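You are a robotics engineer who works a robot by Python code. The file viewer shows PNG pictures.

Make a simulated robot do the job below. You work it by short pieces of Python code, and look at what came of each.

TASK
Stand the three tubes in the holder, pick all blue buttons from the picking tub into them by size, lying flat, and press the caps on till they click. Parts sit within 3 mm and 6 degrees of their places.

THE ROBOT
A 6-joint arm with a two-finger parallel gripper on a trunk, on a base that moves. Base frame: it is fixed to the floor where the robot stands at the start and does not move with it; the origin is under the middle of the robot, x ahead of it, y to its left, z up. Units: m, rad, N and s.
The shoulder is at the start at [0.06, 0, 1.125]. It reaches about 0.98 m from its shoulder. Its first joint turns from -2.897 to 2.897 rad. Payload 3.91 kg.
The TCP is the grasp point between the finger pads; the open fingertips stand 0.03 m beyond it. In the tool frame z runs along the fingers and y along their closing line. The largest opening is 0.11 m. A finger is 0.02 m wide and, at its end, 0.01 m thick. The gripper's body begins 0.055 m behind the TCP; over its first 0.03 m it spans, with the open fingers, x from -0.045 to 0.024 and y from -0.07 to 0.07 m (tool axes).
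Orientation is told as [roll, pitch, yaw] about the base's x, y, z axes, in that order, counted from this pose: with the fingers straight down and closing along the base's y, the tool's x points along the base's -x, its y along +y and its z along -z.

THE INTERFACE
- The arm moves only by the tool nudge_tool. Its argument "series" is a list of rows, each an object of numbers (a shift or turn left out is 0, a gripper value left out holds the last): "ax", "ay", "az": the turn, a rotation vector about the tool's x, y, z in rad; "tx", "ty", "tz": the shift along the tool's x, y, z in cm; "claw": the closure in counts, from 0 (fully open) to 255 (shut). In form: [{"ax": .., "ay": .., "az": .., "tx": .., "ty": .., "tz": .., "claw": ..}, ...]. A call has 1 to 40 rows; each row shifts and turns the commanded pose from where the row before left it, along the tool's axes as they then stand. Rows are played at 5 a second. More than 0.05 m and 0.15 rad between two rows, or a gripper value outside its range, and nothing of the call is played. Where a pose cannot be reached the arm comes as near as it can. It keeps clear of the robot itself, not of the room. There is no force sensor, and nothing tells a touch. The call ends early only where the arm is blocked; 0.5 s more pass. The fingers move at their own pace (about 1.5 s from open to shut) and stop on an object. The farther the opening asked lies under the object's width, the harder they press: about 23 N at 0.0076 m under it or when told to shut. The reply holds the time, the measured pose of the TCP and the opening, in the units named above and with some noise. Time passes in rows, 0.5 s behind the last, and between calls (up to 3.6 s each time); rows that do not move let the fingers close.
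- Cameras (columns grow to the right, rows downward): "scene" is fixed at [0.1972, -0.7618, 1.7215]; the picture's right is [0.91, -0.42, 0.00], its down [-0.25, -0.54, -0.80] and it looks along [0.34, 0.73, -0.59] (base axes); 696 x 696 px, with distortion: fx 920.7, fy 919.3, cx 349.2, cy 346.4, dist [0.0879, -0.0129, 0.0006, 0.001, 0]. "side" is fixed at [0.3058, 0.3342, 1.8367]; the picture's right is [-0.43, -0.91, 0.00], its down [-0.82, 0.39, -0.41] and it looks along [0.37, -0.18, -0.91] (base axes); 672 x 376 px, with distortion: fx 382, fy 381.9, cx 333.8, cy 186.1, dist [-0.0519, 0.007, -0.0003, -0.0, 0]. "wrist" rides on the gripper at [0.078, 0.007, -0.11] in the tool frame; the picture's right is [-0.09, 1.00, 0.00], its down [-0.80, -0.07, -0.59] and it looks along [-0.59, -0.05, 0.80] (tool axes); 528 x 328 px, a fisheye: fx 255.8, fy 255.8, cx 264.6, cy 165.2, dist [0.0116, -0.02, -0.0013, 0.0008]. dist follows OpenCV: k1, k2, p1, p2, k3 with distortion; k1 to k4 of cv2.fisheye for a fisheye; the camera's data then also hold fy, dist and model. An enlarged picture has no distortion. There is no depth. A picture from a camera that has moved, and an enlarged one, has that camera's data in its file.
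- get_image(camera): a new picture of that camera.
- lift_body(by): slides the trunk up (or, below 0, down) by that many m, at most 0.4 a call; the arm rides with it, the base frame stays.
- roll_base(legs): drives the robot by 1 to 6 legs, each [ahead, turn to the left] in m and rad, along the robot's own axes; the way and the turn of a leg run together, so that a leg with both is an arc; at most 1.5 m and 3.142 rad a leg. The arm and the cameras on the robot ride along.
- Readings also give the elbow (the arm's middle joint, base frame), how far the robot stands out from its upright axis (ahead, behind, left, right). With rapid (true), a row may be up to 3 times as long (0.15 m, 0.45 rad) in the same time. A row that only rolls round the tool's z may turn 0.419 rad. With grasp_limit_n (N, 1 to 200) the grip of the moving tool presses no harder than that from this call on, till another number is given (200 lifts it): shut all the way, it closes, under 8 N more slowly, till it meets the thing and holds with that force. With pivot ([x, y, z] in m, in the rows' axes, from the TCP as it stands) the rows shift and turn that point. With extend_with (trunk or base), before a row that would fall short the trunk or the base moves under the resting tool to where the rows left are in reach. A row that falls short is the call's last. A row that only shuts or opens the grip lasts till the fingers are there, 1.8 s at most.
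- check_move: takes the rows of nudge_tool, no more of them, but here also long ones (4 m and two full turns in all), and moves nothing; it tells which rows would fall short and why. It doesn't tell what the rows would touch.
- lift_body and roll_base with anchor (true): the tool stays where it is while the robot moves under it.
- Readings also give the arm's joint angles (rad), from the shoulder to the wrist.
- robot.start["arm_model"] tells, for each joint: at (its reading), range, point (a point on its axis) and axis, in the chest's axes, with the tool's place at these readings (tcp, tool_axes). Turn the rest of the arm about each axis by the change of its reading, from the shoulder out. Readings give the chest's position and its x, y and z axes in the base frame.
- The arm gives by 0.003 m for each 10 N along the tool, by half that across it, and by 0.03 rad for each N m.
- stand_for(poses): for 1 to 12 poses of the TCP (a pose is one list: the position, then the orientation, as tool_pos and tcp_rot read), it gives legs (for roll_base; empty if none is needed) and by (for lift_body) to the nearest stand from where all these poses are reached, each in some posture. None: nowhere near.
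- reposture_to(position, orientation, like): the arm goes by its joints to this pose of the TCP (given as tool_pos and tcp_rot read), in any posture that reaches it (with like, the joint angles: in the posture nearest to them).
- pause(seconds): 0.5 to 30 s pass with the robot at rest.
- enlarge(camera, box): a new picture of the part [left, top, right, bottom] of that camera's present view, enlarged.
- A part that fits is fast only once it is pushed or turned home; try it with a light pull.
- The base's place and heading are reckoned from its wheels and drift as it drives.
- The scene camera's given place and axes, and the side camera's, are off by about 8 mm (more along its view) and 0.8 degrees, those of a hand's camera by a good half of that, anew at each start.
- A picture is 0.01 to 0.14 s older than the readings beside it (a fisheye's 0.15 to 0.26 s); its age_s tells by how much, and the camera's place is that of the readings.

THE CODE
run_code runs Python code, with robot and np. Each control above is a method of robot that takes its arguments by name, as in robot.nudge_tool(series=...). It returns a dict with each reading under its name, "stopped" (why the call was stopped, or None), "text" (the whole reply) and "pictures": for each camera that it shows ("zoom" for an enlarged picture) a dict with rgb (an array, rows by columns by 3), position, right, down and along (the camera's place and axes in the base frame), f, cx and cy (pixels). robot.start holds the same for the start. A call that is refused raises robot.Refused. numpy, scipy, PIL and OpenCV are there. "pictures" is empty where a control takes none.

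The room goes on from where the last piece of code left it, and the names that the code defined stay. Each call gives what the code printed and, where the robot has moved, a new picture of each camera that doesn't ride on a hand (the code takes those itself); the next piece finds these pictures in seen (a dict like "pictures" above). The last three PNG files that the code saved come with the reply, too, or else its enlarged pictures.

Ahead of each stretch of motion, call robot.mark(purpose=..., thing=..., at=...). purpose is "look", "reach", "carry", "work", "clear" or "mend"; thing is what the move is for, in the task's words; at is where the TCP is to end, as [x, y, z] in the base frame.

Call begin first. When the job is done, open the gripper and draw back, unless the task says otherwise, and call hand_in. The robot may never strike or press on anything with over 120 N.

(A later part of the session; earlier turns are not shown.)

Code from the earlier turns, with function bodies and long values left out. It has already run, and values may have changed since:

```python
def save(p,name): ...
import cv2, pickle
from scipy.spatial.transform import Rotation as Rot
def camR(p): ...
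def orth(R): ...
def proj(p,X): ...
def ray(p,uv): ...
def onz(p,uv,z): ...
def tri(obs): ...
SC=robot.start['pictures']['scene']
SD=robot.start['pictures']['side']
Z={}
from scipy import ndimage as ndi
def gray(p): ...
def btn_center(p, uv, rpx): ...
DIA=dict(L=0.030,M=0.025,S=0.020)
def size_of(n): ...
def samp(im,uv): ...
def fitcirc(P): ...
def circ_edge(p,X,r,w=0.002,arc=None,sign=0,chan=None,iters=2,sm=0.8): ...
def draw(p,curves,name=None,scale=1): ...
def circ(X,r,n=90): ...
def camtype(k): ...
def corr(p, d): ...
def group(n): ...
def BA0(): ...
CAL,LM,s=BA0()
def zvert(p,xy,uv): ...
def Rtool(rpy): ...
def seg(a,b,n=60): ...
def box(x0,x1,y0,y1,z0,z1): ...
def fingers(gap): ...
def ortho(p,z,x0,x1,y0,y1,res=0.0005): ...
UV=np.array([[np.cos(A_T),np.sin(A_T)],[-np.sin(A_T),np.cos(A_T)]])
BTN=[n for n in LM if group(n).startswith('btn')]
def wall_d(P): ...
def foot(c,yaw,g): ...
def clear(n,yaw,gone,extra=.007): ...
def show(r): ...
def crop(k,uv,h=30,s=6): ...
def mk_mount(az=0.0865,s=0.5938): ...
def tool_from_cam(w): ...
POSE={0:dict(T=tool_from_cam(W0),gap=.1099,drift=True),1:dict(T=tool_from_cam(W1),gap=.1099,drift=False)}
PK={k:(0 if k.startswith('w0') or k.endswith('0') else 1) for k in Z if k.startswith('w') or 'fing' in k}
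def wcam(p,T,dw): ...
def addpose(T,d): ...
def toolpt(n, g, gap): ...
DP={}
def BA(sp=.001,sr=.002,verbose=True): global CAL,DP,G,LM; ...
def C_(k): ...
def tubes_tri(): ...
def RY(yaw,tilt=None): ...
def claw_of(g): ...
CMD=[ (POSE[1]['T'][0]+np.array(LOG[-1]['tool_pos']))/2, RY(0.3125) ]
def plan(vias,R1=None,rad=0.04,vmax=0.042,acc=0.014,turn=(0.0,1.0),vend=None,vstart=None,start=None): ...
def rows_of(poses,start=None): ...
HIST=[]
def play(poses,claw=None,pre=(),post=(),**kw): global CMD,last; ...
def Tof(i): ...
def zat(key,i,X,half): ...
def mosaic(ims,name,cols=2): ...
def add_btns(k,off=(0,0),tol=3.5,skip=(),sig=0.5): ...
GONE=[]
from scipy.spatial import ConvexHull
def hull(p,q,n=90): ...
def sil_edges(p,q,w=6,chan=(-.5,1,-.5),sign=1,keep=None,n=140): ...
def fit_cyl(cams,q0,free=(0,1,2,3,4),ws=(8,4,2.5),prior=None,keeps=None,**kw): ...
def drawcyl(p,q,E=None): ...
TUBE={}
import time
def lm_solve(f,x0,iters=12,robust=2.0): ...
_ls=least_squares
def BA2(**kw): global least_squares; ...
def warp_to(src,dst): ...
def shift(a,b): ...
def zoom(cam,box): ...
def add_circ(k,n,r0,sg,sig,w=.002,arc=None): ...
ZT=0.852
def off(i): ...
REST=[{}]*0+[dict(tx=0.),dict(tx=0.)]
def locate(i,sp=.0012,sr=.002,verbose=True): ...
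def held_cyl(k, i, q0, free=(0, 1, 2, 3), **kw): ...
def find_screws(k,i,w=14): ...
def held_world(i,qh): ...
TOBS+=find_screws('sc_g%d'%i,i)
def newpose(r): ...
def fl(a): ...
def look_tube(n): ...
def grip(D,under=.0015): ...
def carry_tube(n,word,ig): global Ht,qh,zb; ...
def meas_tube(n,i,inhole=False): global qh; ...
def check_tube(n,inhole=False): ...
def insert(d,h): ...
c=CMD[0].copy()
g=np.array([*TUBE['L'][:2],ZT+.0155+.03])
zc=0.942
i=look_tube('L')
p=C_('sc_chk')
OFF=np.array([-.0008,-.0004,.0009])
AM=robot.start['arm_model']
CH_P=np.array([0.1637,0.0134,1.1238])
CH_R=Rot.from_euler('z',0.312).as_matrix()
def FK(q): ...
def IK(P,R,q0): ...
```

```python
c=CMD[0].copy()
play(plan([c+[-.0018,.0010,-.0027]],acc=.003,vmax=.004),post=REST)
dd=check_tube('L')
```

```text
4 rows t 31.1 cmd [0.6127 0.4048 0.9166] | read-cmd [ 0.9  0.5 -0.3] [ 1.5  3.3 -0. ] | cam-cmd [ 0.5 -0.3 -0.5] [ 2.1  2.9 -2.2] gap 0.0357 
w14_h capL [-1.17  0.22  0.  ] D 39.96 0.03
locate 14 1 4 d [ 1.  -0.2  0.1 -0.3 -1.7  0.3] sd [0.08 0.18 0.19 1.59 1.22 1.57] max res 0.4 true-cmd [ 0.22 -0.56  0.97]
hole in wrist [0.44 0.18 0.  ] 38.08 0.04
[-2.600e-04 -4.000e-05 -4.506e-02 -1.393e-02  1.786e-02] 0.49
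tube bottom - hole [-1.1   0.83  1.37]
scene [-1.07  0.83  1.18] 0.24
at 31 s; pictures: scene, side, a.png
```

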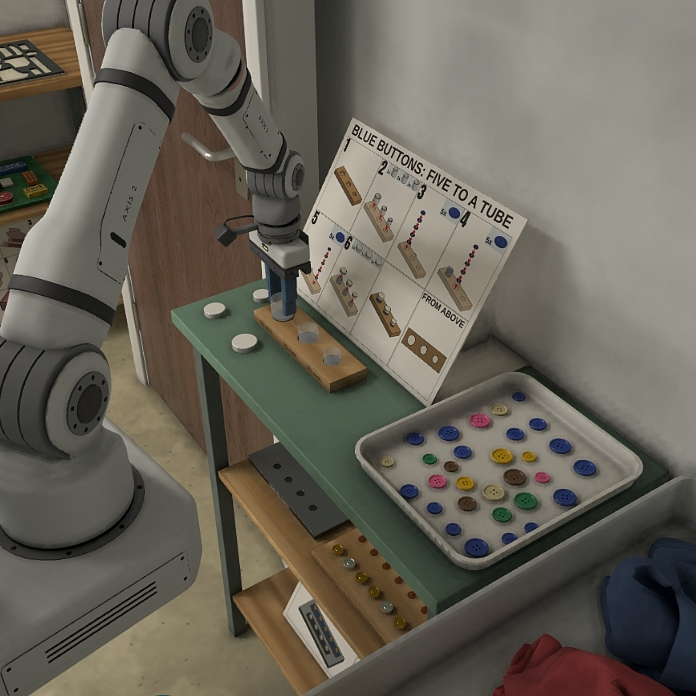

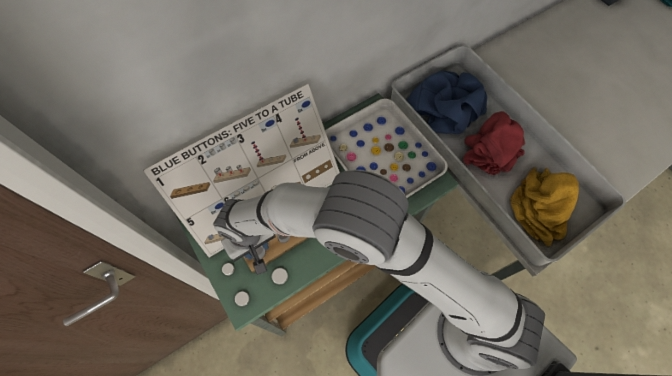

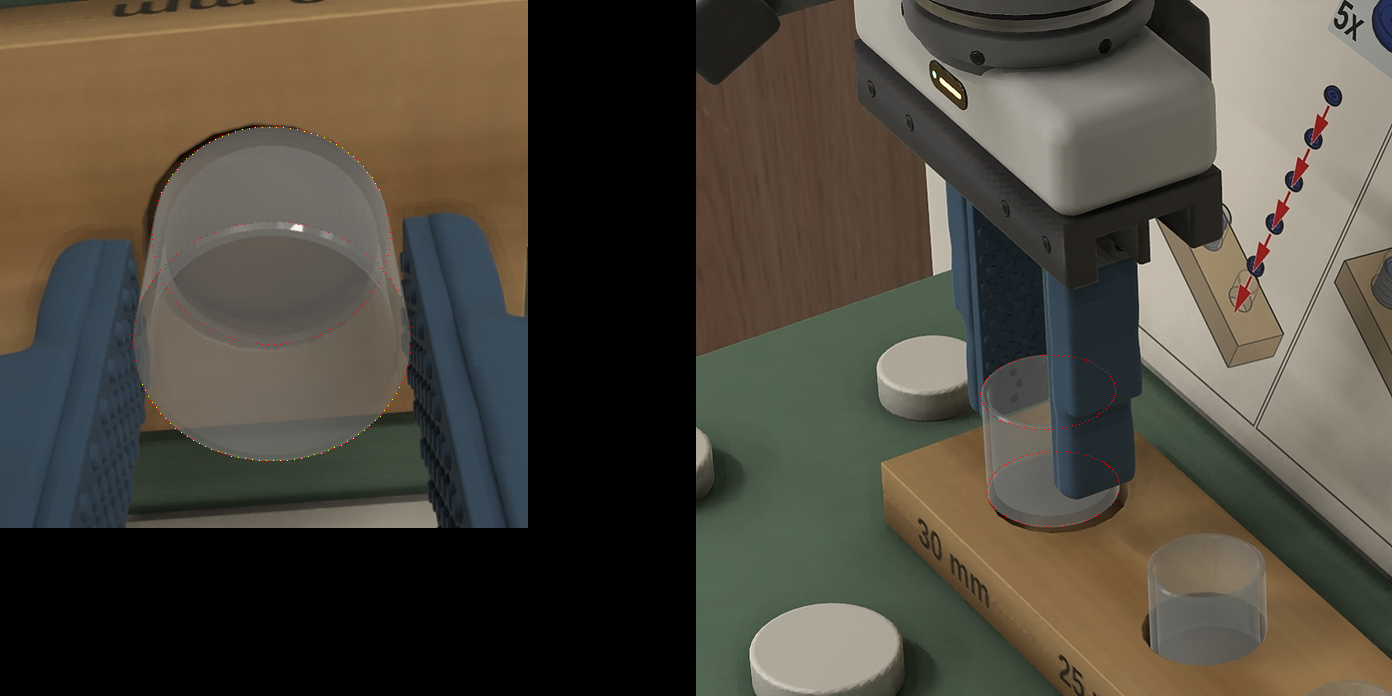

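```python
OFF=np.array([.0002,-.0006,.0009])
c=CMD[0].copy(); d=np.array([.0008,-.0006,0])
play(plan([c+d+[0,0,-.0002],c+d+[0,0,-.0035]],rad=.0005,acc=.002,vmax=.002),post=REST)
dd=check_tube('L',True)
```

```text
5 rows t 32.2 cmd [0.6135 0.4042 0.9131] | read-cmd [ 1.7  0.1 -0.6] [ 1.5  3.3 -0. ] | cam-cmd [ 1.5 -0.9 -0.7] [ 1.1  3.4 -0.8] gap 0.0357 
w15_h capL [-0.78 -0.39  0.  ] D 40.05 0.025
locate 15 1 4 d [ 0.6  0.3 -0.1  0.3 -2.  -0.2] sd [0.08 0.18 0.19 1.6  1.24 1.57] max res 0.5 true-cmd [ 0.82 -0.25  0.82]
hole in wrist [0.14 0.   0.  ] 37.31 0.047
[-3.400e-04 -2.000e-05 -4.506e-02 -1.393e-02  1.786e-02] 0.22
tube bottom - hole [ 0.24  0.55 -2.28]
at 32 s; pictures: scene, side, a.png
```

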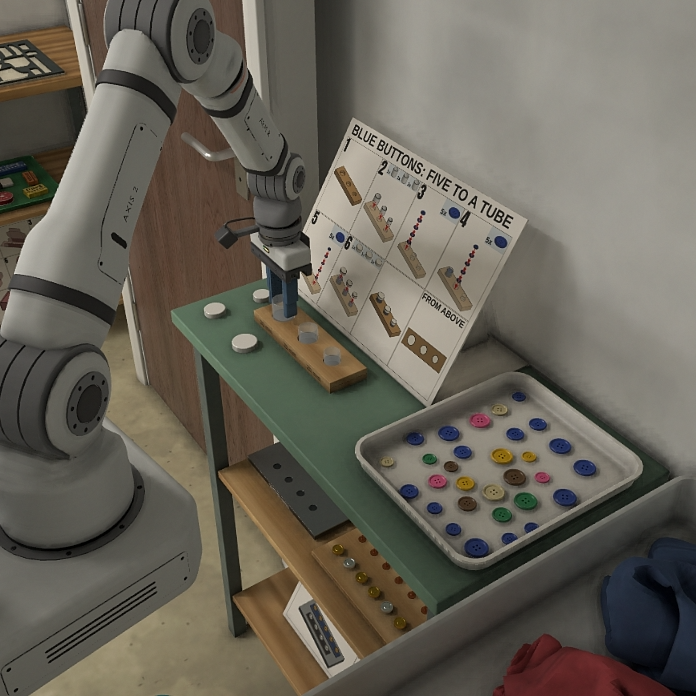

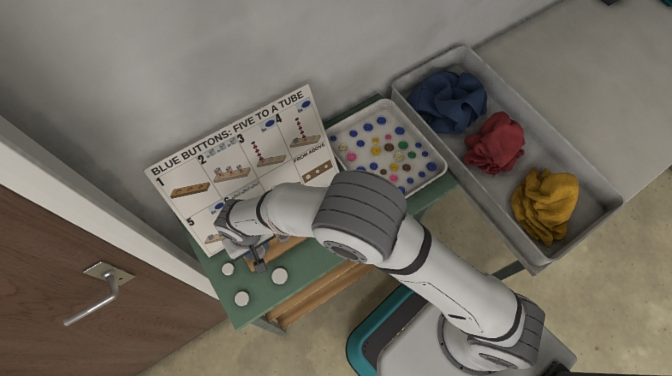

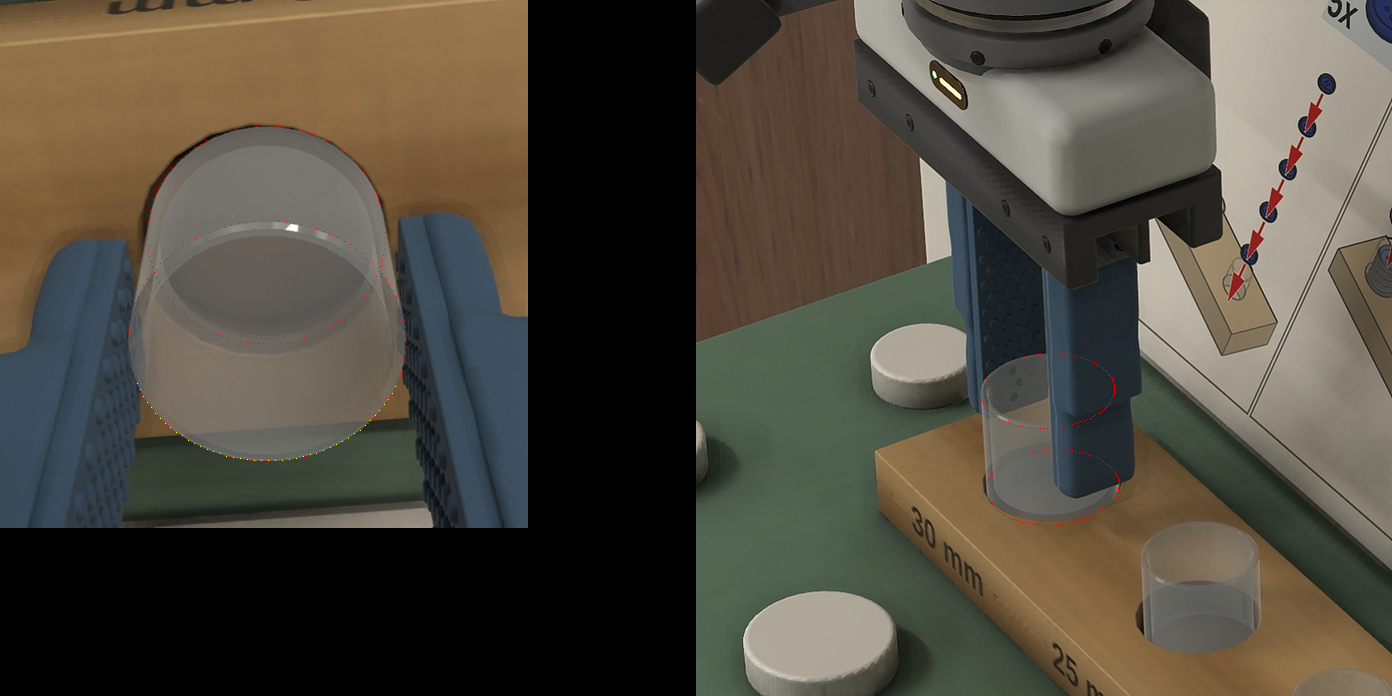

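```python
c=CMD[0].copy()
play(plan([c+[-.0002,-.0004,-.0076]],acc=.004,vmax=.005))
robot.mark(purpose='clear',thing='large tube',at=fl(CMD[0]+[0,0,.03]))
r=play([],post=[dict(claw=claw_of(.046))])
i=newpose(r); T=Tof(i); zat('sc_g%d'%i,i,T[0],58); TOBS.extend(find_screws('sc_g%d'%i,i))
zat('w%d_h'%i,i,LM['capL'],50); add_circ('w%d_h'%i,'capL',.0199,-1,1.,w=.002)
zat('w%d_cS'%i,i,LM['capS'],50); zat('w%d_cM'%i,i,LM['capM'],50); zat('w%d_t'%i,i,LM['hL']+[0,0,.015],55)
# re-base the older poses on the orders
for j in POSE:
    if 'cmd' in POSE[j] and j>=3:
        Tt=Tof(j); POSE[j]['T']=(POSE[j]['cmd'][0]+[0,0,.001],POSE[j]['T'][1]); DP[j]=np.r_[Tt[0]-POSE[j]['T'][0],DP.get(j,np.zeros(6))[3:]]
for j in (4,5): POSE.pop(j,None); DP.pop(j,None)
TOBS=[o for o in TOBS if PK[o[0]] in POSE]
t=time.time(); s=BA2(sp=.0008,sr=.002); print(time.time()-t)
for n in('hL','hM','hS','capL','capM','capS'): print(n,LM[n].round(4))
Z['sd_tuball']=zoom('side',[300,92,490,216])
mosaic(['w%d_h'%i,'w%d_cS'%i,'w%d_cM'%i,'w%d_t'%i],'a.png')
```

```text
3 rows t 33.0 cmd [0.6133 0.4038 0.9055] | read-cmd [ 1.6 -0.1 -1.1] [ 1.5  3.3 -0. ] | cam-cmd [-0.5 -0.8  1.1] [ 1.   0.9 -0.7] gap 0.0356 
1 rows t 33.6 cmd [0.6133 0.4038 0.9055] | read-cmd [ 0.8  0.  -2.8] [ 0.5  3.1 -2. ] | cam-cmd [ 1.1 -0.8 -1.7] [ 0.9  2.3 -2.2] gap 0.0465 
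w16_h capL [0.18 0.11 0.  ] D 40.02 0.022
rms 0.382 []
scene [0.7 1.4 8.8] [-0.02 -0.47 -0.11]
side [ 6.2  0.1 -3.1] [ 0.16 -0.45 -0.64]
wrist [-0.9  2.4 -2.6] [-0.29  0.09 -0.17]
G [ 23.12 -63.97  25.14  45.84   9.71   0.74]
z {'btnL': np.float64(0.8586), 'btnM': np.float64(0.8581), 'btnS': np.float64(0.8577), 'cap': np.float64(0.8605), 'hold': np.float64(0.871)}
pose -1 [ 1.4 -0.3 -0.   0.9  0.4 -0.3]
pose 0 [ 1.3  2.7  0.9 -0.7 -0.7  2.4]
pose 1 [-0.1 -0.1  0.2  0.9  0.   0.3]
pose 3 [ 0.3  1.   0.6 -1.6  1.  -0.6]
pose 6 [-0.3  0.3  0.2 -0.2 -0.1  0. ]
pose 7 [-0.2 -0.  -0.  -0.2  1.6  0.8]
pose 8 [-0.1  0.2  0.7 -0.5 -0.1 -0.7]
pose 9 [-0.3  0.7  0.2  0.5 -3.   1.2]
pose 10 [-1.3 -0.2 -0.1 -0.2  1.9  0.4]
pose 11 [-0.2 -0.2 -0.4  1.  -1.1 -0.7]
pose 12 [-0.2  0.4 -0.5 -0.2 -0.1 -0. ]
pose 13 [ 1.4 -1.2 -0.3  0.7  0.8  0.2]
pose 14 [ 0.3 -0.3 -0.1 -0.2 -0.7  0.4]
pose 15 [ 0.9  0.  -0.2  0.5 -1.1 -0.1]
pose 16 [ 0.1 -0.6 -1.2  0.5  0.7  0.3]
3.8215274810791016
hL [0.6139 0.4037 0.871 ]
hM [0.6256 0.3298 0.871 ]
hS [0.6365 0.2607 0.871 ]
capL [0.5374 0.3771 0.8605]
capM [0.5234 0.4845 0.8605]
capS [0.6094 0.4929 0.8605]
at 34 s; pictures: scene, side, a.png
```

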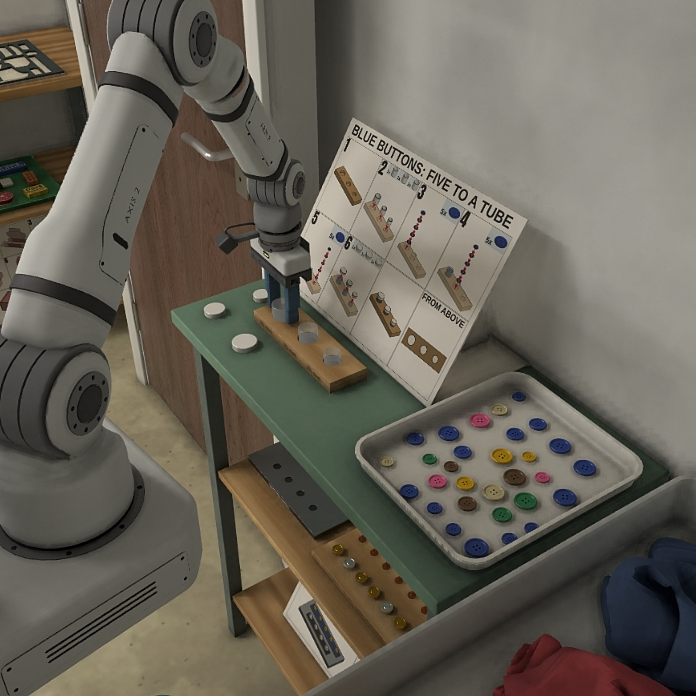

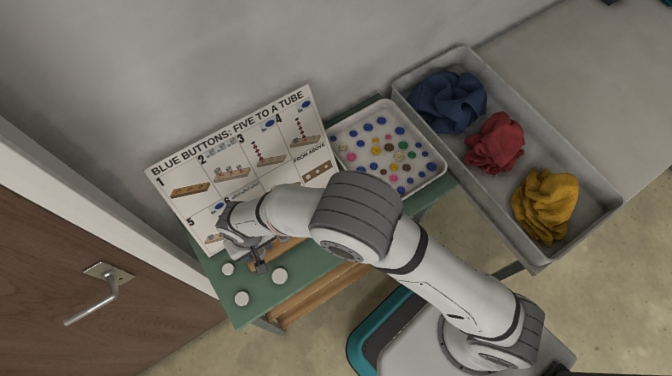

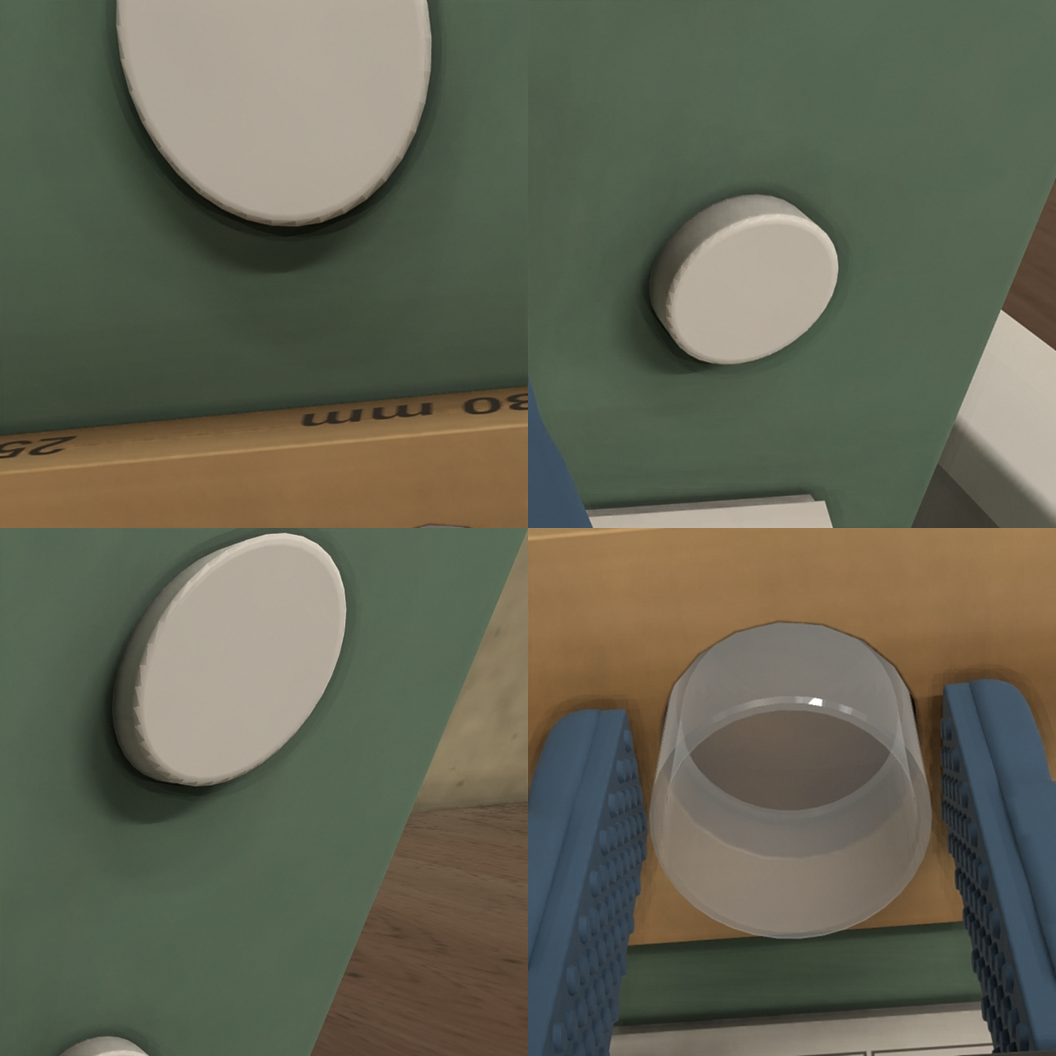

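```python
SCc=corr(SC,CAL['scene']); SDc=corr(SD,CAL['side'])
CARD={n:tri([(SCc,a),(SDc,b)])[0] for n,a,b in [('BL',(281,279),(209,257)),('BR',(429,405),(341,177)),('TL',(353,118),(145,171)),('TR',(528,220),(308,84))]}
for n,X in CARD.items(): print(n,X.round(4),(UV@X[:2]).round(4))
BL=(-.5,-.5,1)
for n,ks in dict(L5=['sc_tub0','sd_tub1','w3_tM','w0_a'],L1=['sc_tub2','sd_tub0','w1_fl','w9_tub'],M3=['sc_tub0','sd_tub1','w0_a','w9_tub'],S5=['sc_tub3','sd_tub1','w0_a','w9_tub','w12_tub']).items():
    X=LM[n]; q,e,Es=fit_cyl([C_(k) for k in ks],[X[0],X[1],X[2]-.003,X[2],DIA[n[0]]/2],chan=BL,sign=-1,ws=(4,3,2)); print(n,((q[:2]-X[:2])*1000).round(2),q[2:4].round(4),'face',X[2].round(4),'D',round(q[4]*2000,2),round(e,2))
def ortho_uv(p,z,u0,u1,v0,v1,res):
    us=np.arange(u1,u0,-res); vs=np.arange(v1,v0,-res); V,U=np.meshgrid(vs,us); XY=np.c_[U.ravel(),V.ravel()]@UV
    uv=proj(p,np.c_[XY,np.full(U.size,z)]).astype(np.float32).reshape(*U.shape,2)
    return cv2.remap(np.asarray(p['rgb']).astype(np.uint8),uv[...,0],uv[...,1],cv2.INTER_CUBIC)
def prof(k,z,axis,fixed,lo,hi):
    t=np.arange(lo,hi,.00025); out=0
    for f in fixed:
        P=(np.c_[t,0*t+f] if axis=='u' else np.c_[0*t+f,t])@UV; out=out+samp(ndi.gaussian_filter(gray(C_(k)),.6),proj(C_(k),np.c_[P,0*t+z]))
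    g=np.gradient(out/len(fixed)); from scipy.signal import find_peaks
    j,_=find_peaks(np.abs(g),height=max(.8,np.abs(g).max()*.15)); return [(round(t[a],4),round(g[a],1)) for a in j]
for z in (.874,.877):
    print('z',z)
    for k in('sc_tuball','sd_tuball','w1_tub'):
        print(k,'near',prof(k,z,'u',np.linspace(-.19,-.15,8),.565,.6)); print(k,'far',prof(k,z,'u',np.linspace(-.22,-.18,8),.87,.905)); print(k,'left',prof(k,z,'v',np.linspace(.63,.66,8),-.03,0.0)); print(k,'right',prof(k,z,'v',np.linspace(.8,.84,8),-.28,-.25))
zat('sc_S1',16,LM['S1']+[0,.02,.02],58); zat('sd_S1',16,LM['S1']+[0,.02,.02],56); mosaic(['sc_S1','sd_S1'],'a.png')
```

```text
BL [0.6591 0.5294 0.8568] [0.7306 0.4254]
BR [0.7257 0.1171 0.8616] [0.7351 0.0077]
TL [0.8048 0.5495 1.1159] [0.8776 0.4236]
TR [0.8732 0.1398 1.1149] [0.8843 0.0082]
L5 [-0.19 -0.06] [0.857  0.8595] face 0.8586 D 28.44 0.23
L1 [-0.16 -0.04] [0.8571 0.8593] face 0.8586 D 28.63 0.25
M3 [-0.05  0.04] [0.8568 0.8587] face 0.8581 D 23.84 0.25
S5 [-0.06  0.08] [0.8564 0.8584] face 0.8577 D 18.82 0.24
z 0.874
sc_tuball near [(np.float64(0.5757), np.float64(10.5)), (np.float64(0.58), np.float64(7.4)), (np.float64(0.588), np.float64(-12.6)), (np.float64(0.592), np.float64(6.1))]
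sc_tuball far [(np.float64(0.8847), np.float64(-3.4)), (np.float64(0.8902), np.float64(-18.2)), (np.float64(0.9017), np.float64(2.9))]
sc_tuball left [(np.float64(-0.0127), np.float64(5.5)), (np.float64(-0.0067), np.float64(-16.5))]
sc_tuball right [(np.float64(-0.2698), np.float64(6.1)), (np.float64(-0.2628), np.float64(14.4)), (np.float64(-0.257), np.float64(-6.6))]
sd_tuball near [(np.float64(0.5795), np.float64(13.3)), (np.float64(0.5865), np.float64(-8.4))]
sd_tuball far [(np.float64(0.8882), np.float64(-11.6))]
sd_tuball left []
sd_tuball right [(np.float64(-0.2688), np.float64(7.7)), (np.float64(-0.2623), np.float64(-1.2))]
w1_tub near [(np.float64(0.5797), np.float64(23.6)), (np.float64(0.5865), np.float64(-12.5)), (np.float64(0.5982), np.float64(6.0))]
w1_tub far [(np.float64(0.89), np.float64(-10.8))]
w1_tub left [(np.float64(-0.0192), np.float64(15.8)), (np.float64(-0.0135), np.float64(-4.0)), (np.float64(-0.0107), np.float64(-11.4))]
w1_tub right [(np.float64(-0.2708), np.float64(10.1))]
z 0.877
sc_tuball near [(np.float64(0.574), np.float64(9.9)), (np.float64(0.5767), np.float64(2.9)), (np.float64(0.5782), np.float64(6.6)), (np.float64(0.5862), np.float64(-13.0)), (np.float64(0.5902), np.float64(5.7))]
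sc_tuball far [(np.float64(0.8817), np.float64(-3.4)), (np.float64(0.8872), np.float64(-18.7)), (np.float64(0.8987), np.float64(3.0))]
sc_tuball left [(np.float64(-0.0155), np.float64(5.4)), (np.float64(-0.0095), np.float64(-16.6))]
sc_tuball right [(np.float64(-0.2715), np.float64(5.6)), (np.float64(-0.2645), np.float64(14.6)), (np.float64(-0.259), np.float64(-6.9))]
sd_tuball near [(np.float64(0.579), np.float64(12.9)), (np.float64(0.5857), np.float64(-8.4))]
sd_tuball far [(np.float64(0.8867), np.float64(-11.7))]
sd_tuball left []
sd_tuball right [(np.float64(-0.267), np.float64(7.7)), (np.float64(-0.2605), np.float64(-1.2))]
w1_tub near [(np.float64(0.579), np.float64(23.8)), (np.float64(0.5857), np.float64(-12.2)), (np.float64(0.5975), np.float64(5.7))]
w1_tub far [(np.float64(0.8872), np.float64(-11.1))]
w1_tub left [(np.float64(-0.0177), np.float64(16.0)), (np.float64(-0.0122), np.float64(-3.6)), (np.float64(-0.0095), np.float64(-12.0))]
w1_tub right [(np.float64(-0.2678), np.float64(10.3))]
at 34 s; pictures: a.png
```

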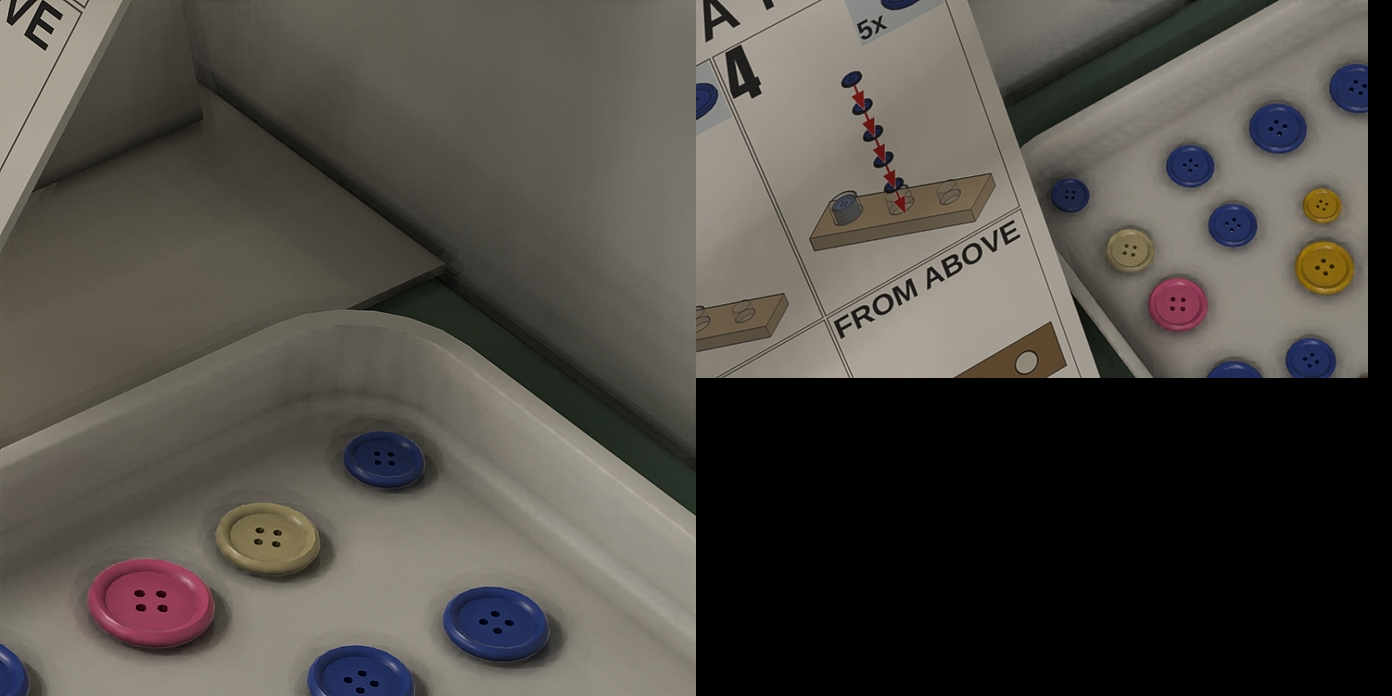

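```python
p=C_('sc_S1')
for n,uv,z in [('plate corner top',(441,262),.856),('plate corner',(444,272),.852),('table back',(690,468),.852),('table back2',(560,368),.852),('strut foot back',(203,118),.856),('strut foot front',(40,188),.856),('wall line',(205,84),.856)]:
    X=onz(p,uv,z)[0]; print(n,(UV@X[:2]).round(4))
p=C_('sd_S1')
for n,uv,z in [('side table back',(400,52),.852),('side wall edge',(400,44),.852)]:
    X=onz(p,uv,z)[0]; print(n,(UV@X[:2]).round(4))
print('wall/floor?',[ (UV@onz(SCc,uv,0.)[0][:2]).round(3) for uv in [(497,470)]])
for n in BTN:
    if n[0] in 'LMS': print(n,LM[n].round(4),(UV@LM[n][:2]).round(4))
Z['sc_wall']=zoom('scene',[430,200,696,520]); Z['sd_wall']=zoom('side',[250,30,480,160]); mosaic(['sc_wall','sd_wall'],'a.png')
```

```text
plate corner top [0.9236 0.0073]
plate corner [0.9253 0.0074]
table back [ 0.9222 -0.0843]
table back2 [ 0.9228 -0.038 ]
strut foot back [0.9135 0.0886]
strut foot front [0.8583 0.0882]
wall line [0.9239 0.1002]
side table back [ 0.9254 -0.1056]
side wall edge [ 0.9295 -0.1083]
wall/floor? [array([1.377, 0.49 ])]
L1 [ 0.851  -0.0778  0.8586] [ 0.83   -0.2036]
L2 [ 0.8464 -0.0296  0.8586] [ 0.8325 -0.1552]
L3 [ 0.7956 -0.1115  0.8586] [ 0.7701 -0.2287]
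L4 [ 0.6503 -0.1368  0.8586] [ 0.6227 -0.2321]
L5 [0.7224 0.0557 0.8586] [ 0.7226 -0.0525]
M1 [0.8448 0.0206 0.8581] [ 0.8385 -0.1054]
M2 [0.8047 0.0163 0.8581] [ 0.7982 -0.1037]
M3 [0.7207 0.0153 0.8581] [ 0.715  -0.0922]
M4 [0.675  0.0656 0.8581] [ 0.6773 -0.0356]
M5 [ 0.6208 -0.0199  0.8581] [ 0.6109 -0.1121]
S1 [0.8545 0.0829 0.8577] [ 0.8573 -0.0452]
S2 [ 0.7286 -0.1383  0.8577] [ 0.6999 -0.2452]
S3 [ 0.6944 -0.1411  0.8577] [ 0.6657 -0.2429]
S4 [ 0.6403 -0.0991  0.8577] [ 0.6184 -0.1933]
S5 [ 0.6365 -0.0587  0.8577] [ 0.6206 -0.1528]
at 34 s; pictures: a.png
```

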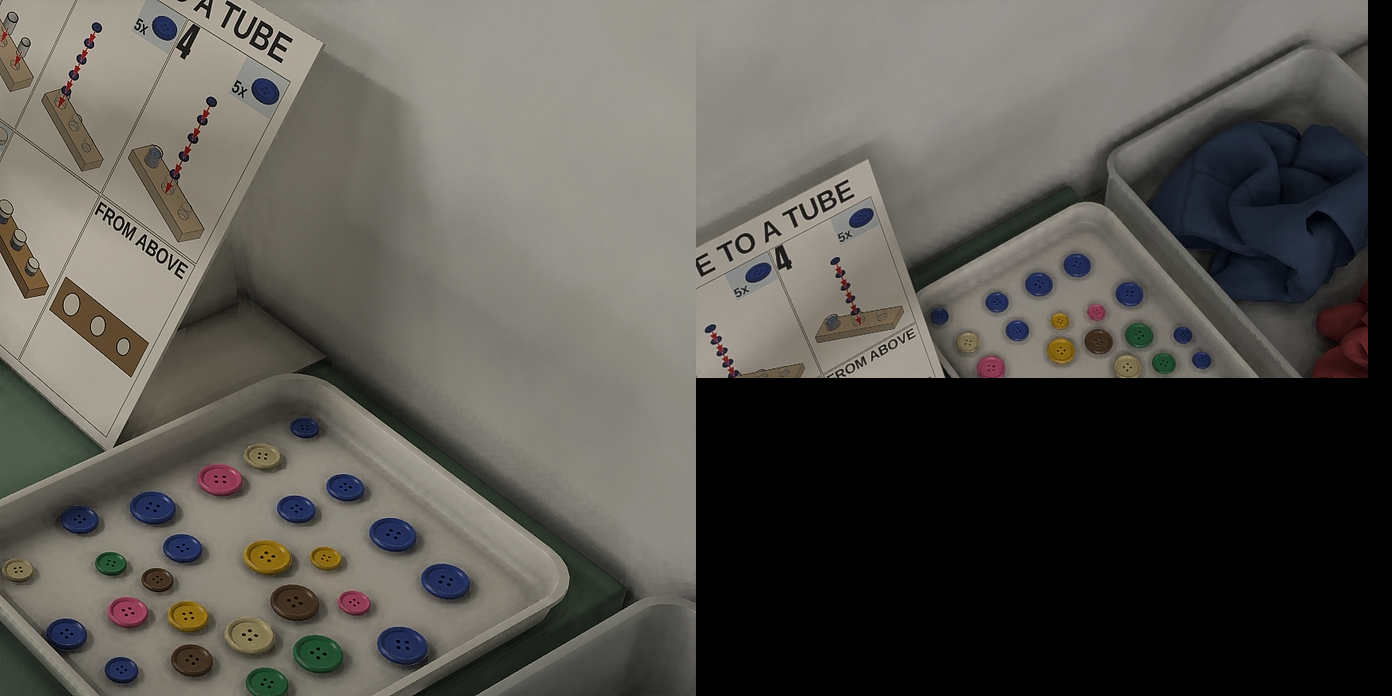

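```python
DB=dict(L=.0286,M=.0238,S=.0188); ZF=0.8555
TUB=dict(u0=.586+.003,u1=.8817-.003,v0=-.2605+.003,v1=-.0165-.003,rc=.022)
def XY(u,v): return np.array([u,v])@UV
def grid(x0,x1,y0,y1,z0,z1,d=.006):
    g=np.stack(np.meshgrid(*[np.linspace(a,b,max(2,int((b-a)/d)+1)) for a,b in((x0,x1),(y0,y1),(z0,z1))]),-1).reshape(-1,3)
    return g[(np.isin(g[:,0],[x0,x1]))|(np.isin(g[:,1],[y0,y1]))|(np.isin(g[:,2],[z0,z1]))]
def hand_cloud(gap,yb=.066):
    f=np.vstack([grid(-.0105,.0105,gap/2,gap/2+.0108,.008,.03,.003),grid(-.0105,.0105,gap/2,gap/2+.016,-.055,.008,.004)]); f=np.vstack([f,f*[1,-1,1]])
    cyl=np.vstack([circ([0,0,z],.042,40) for z in np.linspace(-.17,-.11,8)])
    return dict(f=f,body=np.vstack([grid(-.045,.024,-yb,yb,-.11,-.055),cyl]),cam=grid(.055,.105,-.018,.032,-.145,-.088))
cb=np.r_[UV@CARD['BR'][:2],CARD['BR'][2]]; ct=np.r_[UV@CARD['TR'][:2],CARD['TR'][2]]
cdir=np.array([ct[0]-cb[0],0,ct[2]-cb[2]]); CL=np.linalg.norm(cdir); cdir/=CL; cn=np.array([cdir[2],0,-cdir[0]])
def d_card(Q):
    q=Q-cb; a=q@cdir; b=q@cn; v=Q[:,1]
    d=np.c_[np.maximum(-.01-a,a-CL),np.maximum(-.003-b,b-.007),np.maximum(.007-v,v-.427)]; return np.linalg.norm(np.maximum(d,0),axis=1)+np.minimum(d.max(1),0)
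def TQ(X): return np.c_[X[:,:2]@UV.T,X[:,2]]
TOP=dict(L=.871-.0093+.0311,M=.871-.0093+.0282,S=.871-.0093+.0255)
def clearance(ps,gap,skip=(),held=0.,yb=.066,start=None,sub=3):
    H=hand_cloud(gap,yb); out={}; q=last['joint angles']; prev=start or CMD
    def upd(k,v): out[k]=min(out.get(k,1),float(v))
    for P1,R1 in ps:
        q,e=IK(P1,R1,q); upd('reach',-e); upd('elbow',q[3]); upd('roll',3.0-abs(q[6]))
        for t in np.linspace(0,1,sub+1)[1:]:
            P=prev[0]+(P1-prev[0])*t+OFF; R=Rot.from_rotvec(Rot.from_matrix(R1@prev[1].T).as_rotvec()*t).as_matrix()@prev[1]
            F=H['f']@R.T+P; B=TQ(np.vstack([H['body'],H['cam']])@R.T+P)
            upd('card',d_card(np.vstack([B,TQ(F)])).min()); upd('wall',.925-B[:,0].max())
            wc=P+R@[0,0,-.205]; sh=CH_P+CH_R@[.06,0,0]; az=np.arctan2(wc[1]-sh[1],wc[0]-sh[0]); el=sh+.4016*np.array([np.sin(q[1]+.094)*np.cos(az),np.sin(q[1]+.094)*np.sin(az),np.cos(q[1]+.094)])
            upd('arm-card',d_card(TQ(seg(wc,el,20))).min()-.05)
            if held: F=np.vstack([F,circ([0,0,.031],held/2,24)@R.T+P])
            for n in 'LMS':
                if 'tube'+n not in skip: upd('tubes',np.hypot(np.maximum(np.linalg.norm(F[:,:2]-LM['h'+n][:2],axis=1)-TUBE[n][4]-.001,0),np.maximum(F[:,2]-TOP[n],0)).min())
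            w=wall_d(F[:,:2]); upd('tub',np.hypot(np.maximum(np.abs(w+.005)-.005,0),np.maximum(F[:,2]-.878,0)).min())
            for m in BTN:
                if m not in GONE and m not in skip: upd('btn',np.hypot(np.maximum(np.linalg.norm(F[:,:2]-LM[m][:2],axis=1)-DB[size_of(m)]/2,0),np.maximum(F[:,2]-.861,0)).min())
        prev=(P1,R1)
    return {k:(round(v*1000,1) if k not in('elbow','roll') else round(v,2)) for k,v in out.items()}
OFF=np.array([0,0.0003,.001]); ZC=.945
n='L1'; c=CMD[0].copy(); b=LM[n]
vias=[[c[0],c[1],ZC],[*XY(.70,-.07),ZC],[*(b[:2]-OFF[:2]),ZC-.005],[*(b[:2]-OFF[:2]),ZF+.03+.014-OFF[2]]]
ps=plan(vias,rad=[.018,.12,.025],acc=.012); cl=clearance(ps,.046,skip=('tubeL',n)); print(len(ps),cl)
print(robot.check_move(series=rows_of(ps))['text'])
assert cl['card']>15 and cl['tubes']>8
robot.mark(purpose='reach',thing='large blue button',at=fl([b[0],b[1],ZF+.03]))
r=play(ps,claw={3:claw_of(DB['L']+.008)},post=REST)
def look_pick(n,half=70):
    i=newpose(last); T=Tof(i); k='w%d_b'%i; zat(k,i,LM[n],48); zat('w%d_a'%i,i,T[0]+T[1]@[.055,0,.04],85); zat('sc_g%d'%i,i,T[0]+[0,0,0],62)
    TOBS.extend(find_screws('sc_g%d'%i,i)); 
    if any(PK[o[0]]==i for o in TOBS): locate(i,verbose=False)
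    nb=add_btns(k,tol=14,sig=.8)+add_btns('w%d_a'%i,tol=9,sig=.6); locate(i); T=Tof(i)
    print(n,'in tool',(T[1].T@(LM[n]-T[0])*1000).round(2),'tip above ZF',round((T[0][2]-.03-ZF)*1000,2))
    mosaic([draw(C_(kk),[circ(LM[m],.0006,10) for m in BTN if m not in GONE]) for kk in (k,'w%d_a'%i)],'a.png'); save(Z['sc_g%d'%i],'b.png'); return i
i=look_pick(n)
```

```text
18 {'reach': -0.0, 'elbow': 1, 'roll': 1, 'card': 40.7, 'wall': 50.0, 'arm-card': 123.4, 'tubes': 23.1, 'tub': 20.1, 'btn': 8.5}
every row is in reach
20 rows t 37.7 cmd [ 0.851  -0.0781  0.8985] | read-cmd [-1.3 -0.7 -1.9] [2.8 1.4 2. ] | cam-cmd [-1.2 -1.7 -1.6] [ 2.4  1.3 -0.3] gap 0.0364 
locate 17 5 3 d [-2.3 -1.  -0.2 -0.3 -4.6 -0.1] sd [0.09 0.08 0.18 1.16 1.12 1.18] max res 0.8 true-cmd [-2.34 -0.72  0.76]
L1 in tool [-2.32  0.58 40.71] tip above ZF 13.76
at 38 s; pictures: scene, side, a.png, b.png
```

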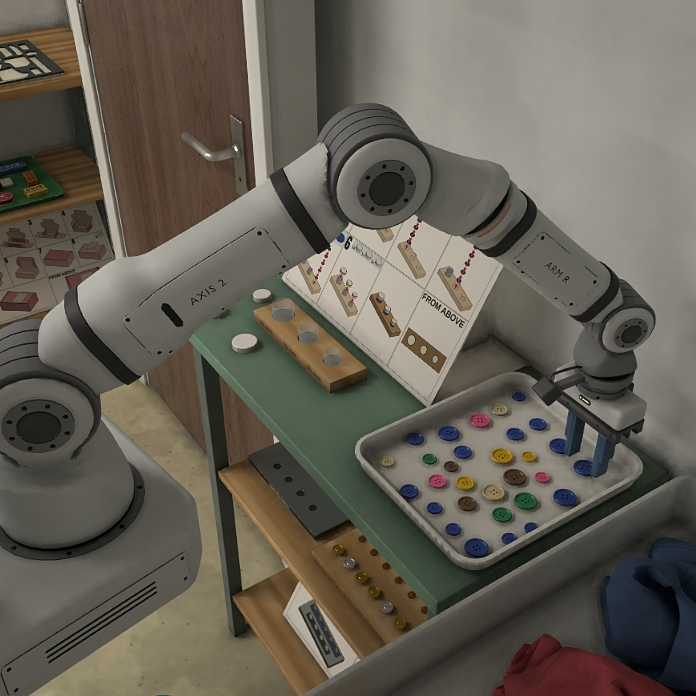

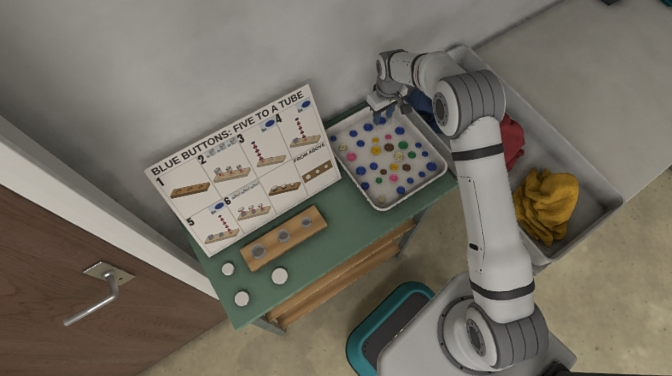

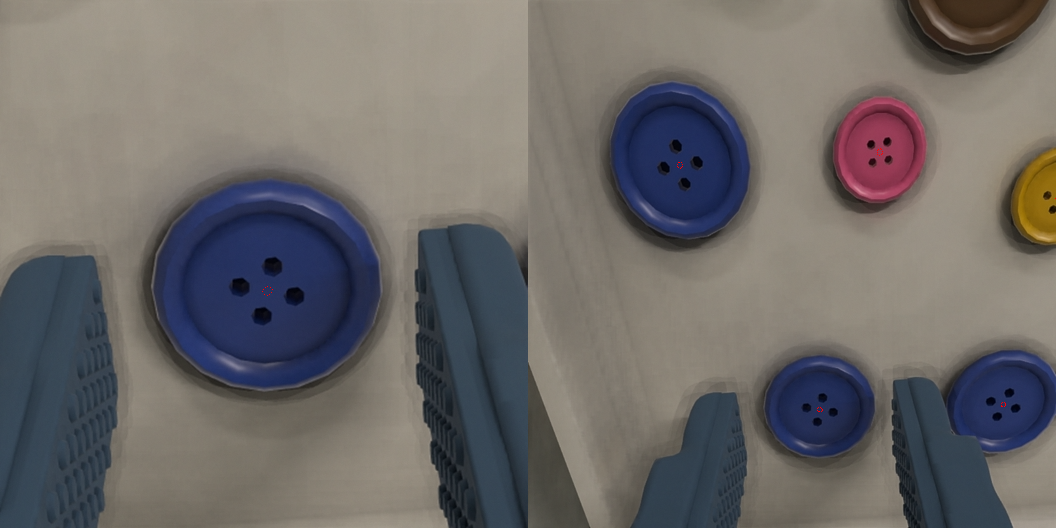

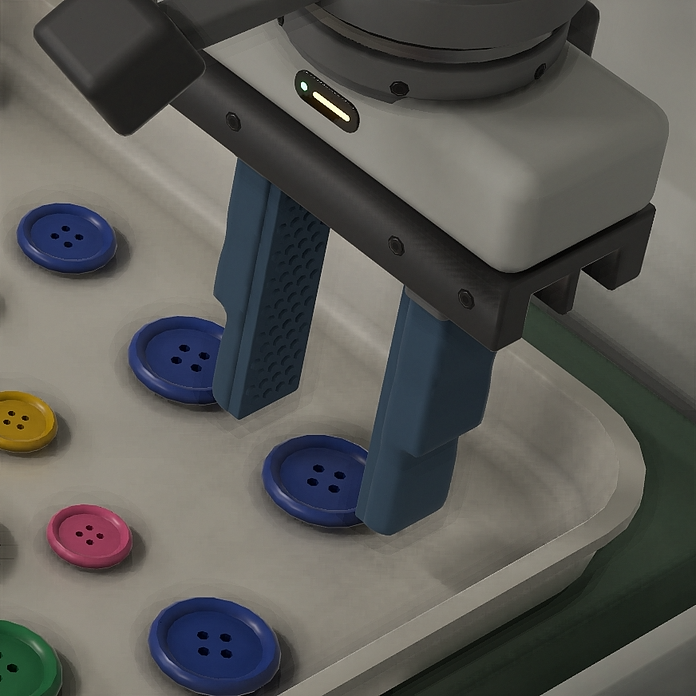

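```python
_hull_cyl=hull
def hull(p,q,n=72):
    if len(q)==5: return _hull_cyl(p,q,n)
    x,y,zc,t,R,rho=q; rho=min(rho,t/2); C=[]
    for s_ in(-1,1):
        for a in np.linspace(0,np.pi/2,7): C.append(circ([x,y,zc+s_*(t/2-rho+rho*np.sin(a))],R-rho+rho*np.cos(a),n))
    P=proj(p,np.vstack(C)); h=ConvexHull(P); return P[h.vertices],h.equations
for n,ks in dict(L1=['sc_tub2','sd_tub0','w17_b','w9_tub','w3_tub'],L3=['sc_tub2','sd_tub0','w17_a','w9_tub','w3_tub'],L5=['sc_tub0','sd_tub1','w3_tM','w0_a','w3_tub'],M3=['sc_tub0','sd_tub1','w0_a','w9_tub','w3_tub'],S5=['sc_tub3','sd_tub1','w0_a','w9_tub','w12_tub','w3_tub']).items():
    X=LM[n]; q,e,Es=fit_cyl([C_(k) for k in ks],[X[0],X[1],X[2]-.0005,.005,DB[n[0]]/2,.01],free=(0,1,2,3,4),chan=BL,sign=-1,ws=(4,3,2)); print(n,((q[:2]-X[:2])*1000).round(2),'mid',q[2].round(4),'t',(q[3]*1000).round(2),'floor',(q[2]-q[3]/2).round(4),'D',round(q[4]*2000,2),round(e,2))
zat('sc_t17a',17,LM['hL']*.7+LM['hM']*.3+[0,0,.01],58); zat('sc_t17b',17,LM['hS']*.7+LM['hM']*.3+[0,0,.01],58); zat('sd_t17',17,LM['hM']+[0,0,.01],56)
TP={}; ims={}
for n,k in(('L','sc_t17a'),('M','sc_t17b'),('S','sc_t17b')):
    h=LM['h'+n]; q,e,Es=fit_cyl([C_(k),C_('sd_t17')],[h[0],h[1],h[2]+.001,TOP[n],TUBE[n][4]],free=(0,1,3),chan=(0,0,1),sign=-1,ws=(7,4,2.5),keeps=[lambda P,N:N[:,1]<.25,lambda P,N:N[:,1]<.1])
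    TP[n]=np.array([q[0],q[1],q[3]]); print(n,'mouth - hole',((TP[n]-h)*1000).round(2),'expected top',round((TOP[n]-h[2])*1000,2),round(e,2))
cs=[circ(TP[n],TUBE[n][4]) for n in 'LMS']
mosaic([draw(C_('sc_t17b'),cs),draw(C_('sd_t17'),cs)],'a.png')
```

```text
L1 [-0.18  0.02] mid 0.8582 t 4.18 floor 0.8561 D 29.12 0.24
L3 [-0.03  0.07] mid 0.8581 t 4.26 floor 0.8559 D 29.14 0.22
L5 [-0.19 -0.05] mid 0.8582 t 4.48 floor 0.856 D 28.96 0.22
M3 [-0.06  0.03] mid 0.8578 t 3.88 floor 0.8558 D 24.21 0.23
S5 [-0.06  0.09] mid 0.8574 t 3.67 floor 0.8556 D 19.25 0.23
L mouth - hole [-0.77 -0.32 22.51] expected top 21.8 0.27
M mouth - hole [ 0.97 -0.34 19.27] expected top 18.9 0.26
S mouth - hole [ 0.1   0.26 16.36] expected top 16.2 0.28
at 38 s; pictures: a.png
```

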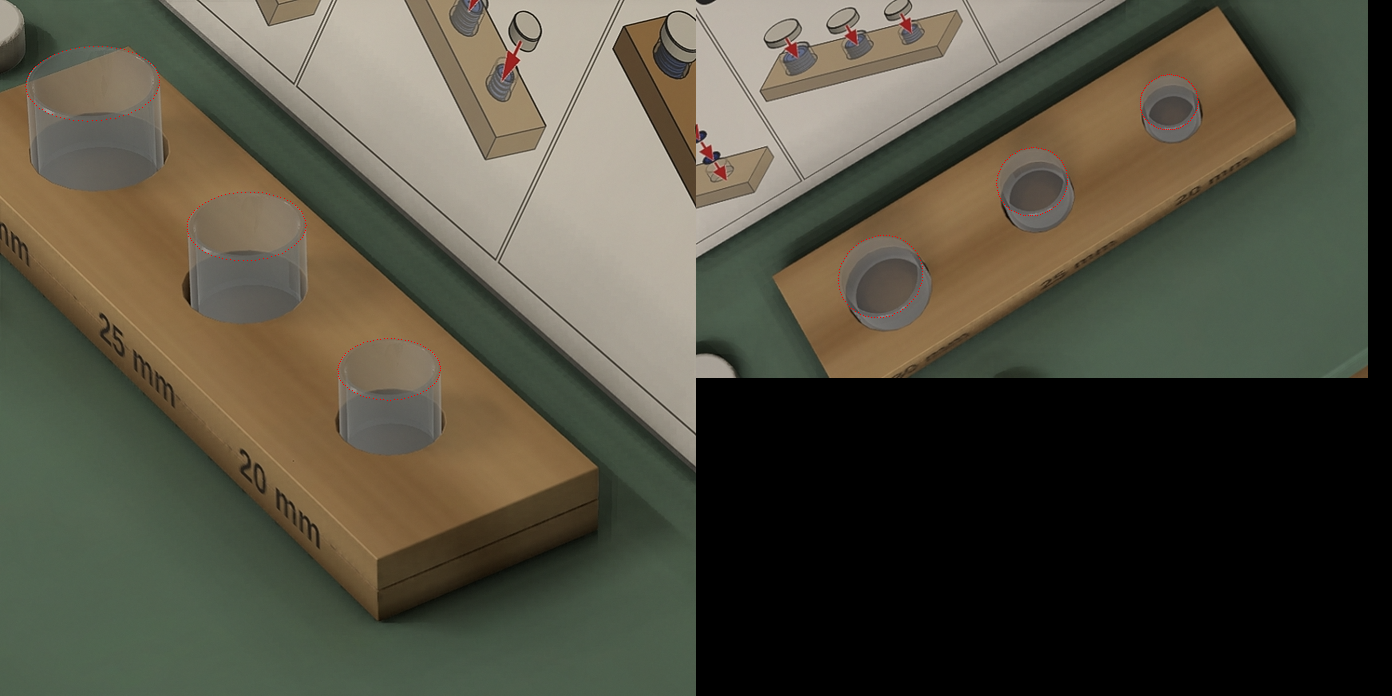

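```python
ZF=.8557; DB=dict(L=.0292,M=.0243,S=.0194); TB=dict(L=.0048,M=.0043,S=.0038)
n='L1'; c=CMD[0].copy()
r=play(plan([c+[.0017,.0006,-.0135]],acc=.006,vmax=.008),post=REST)
OFF=np.array([-.0017,-.0005,.0008])
i=look_pick(n)
```

```text
5 rows t 38.8 cmd [ 0.8527 -0.0775  0.885 ] | read-cmd [-0.4  0.6 -0.8] [2.5 3.4 2. ] | cam-cmd [-2.1 -1.6 -0.8] [ 0.8  2.4 -1.1] gap 0.0364 
locate 18 5 3 d [-0.7  0.8 -0.2  1.6 -4.7  0.3] sd [0.08 0.06 0.16 1.2  1.2  1.13] max res 1.4 true-cmd [-2.4   0.29  0.62]
L1 in tool [-0.54 -0.76 27.06] tip above ZF -0.08
at 39 s; pictures: scene, side, a.png, b.png
```

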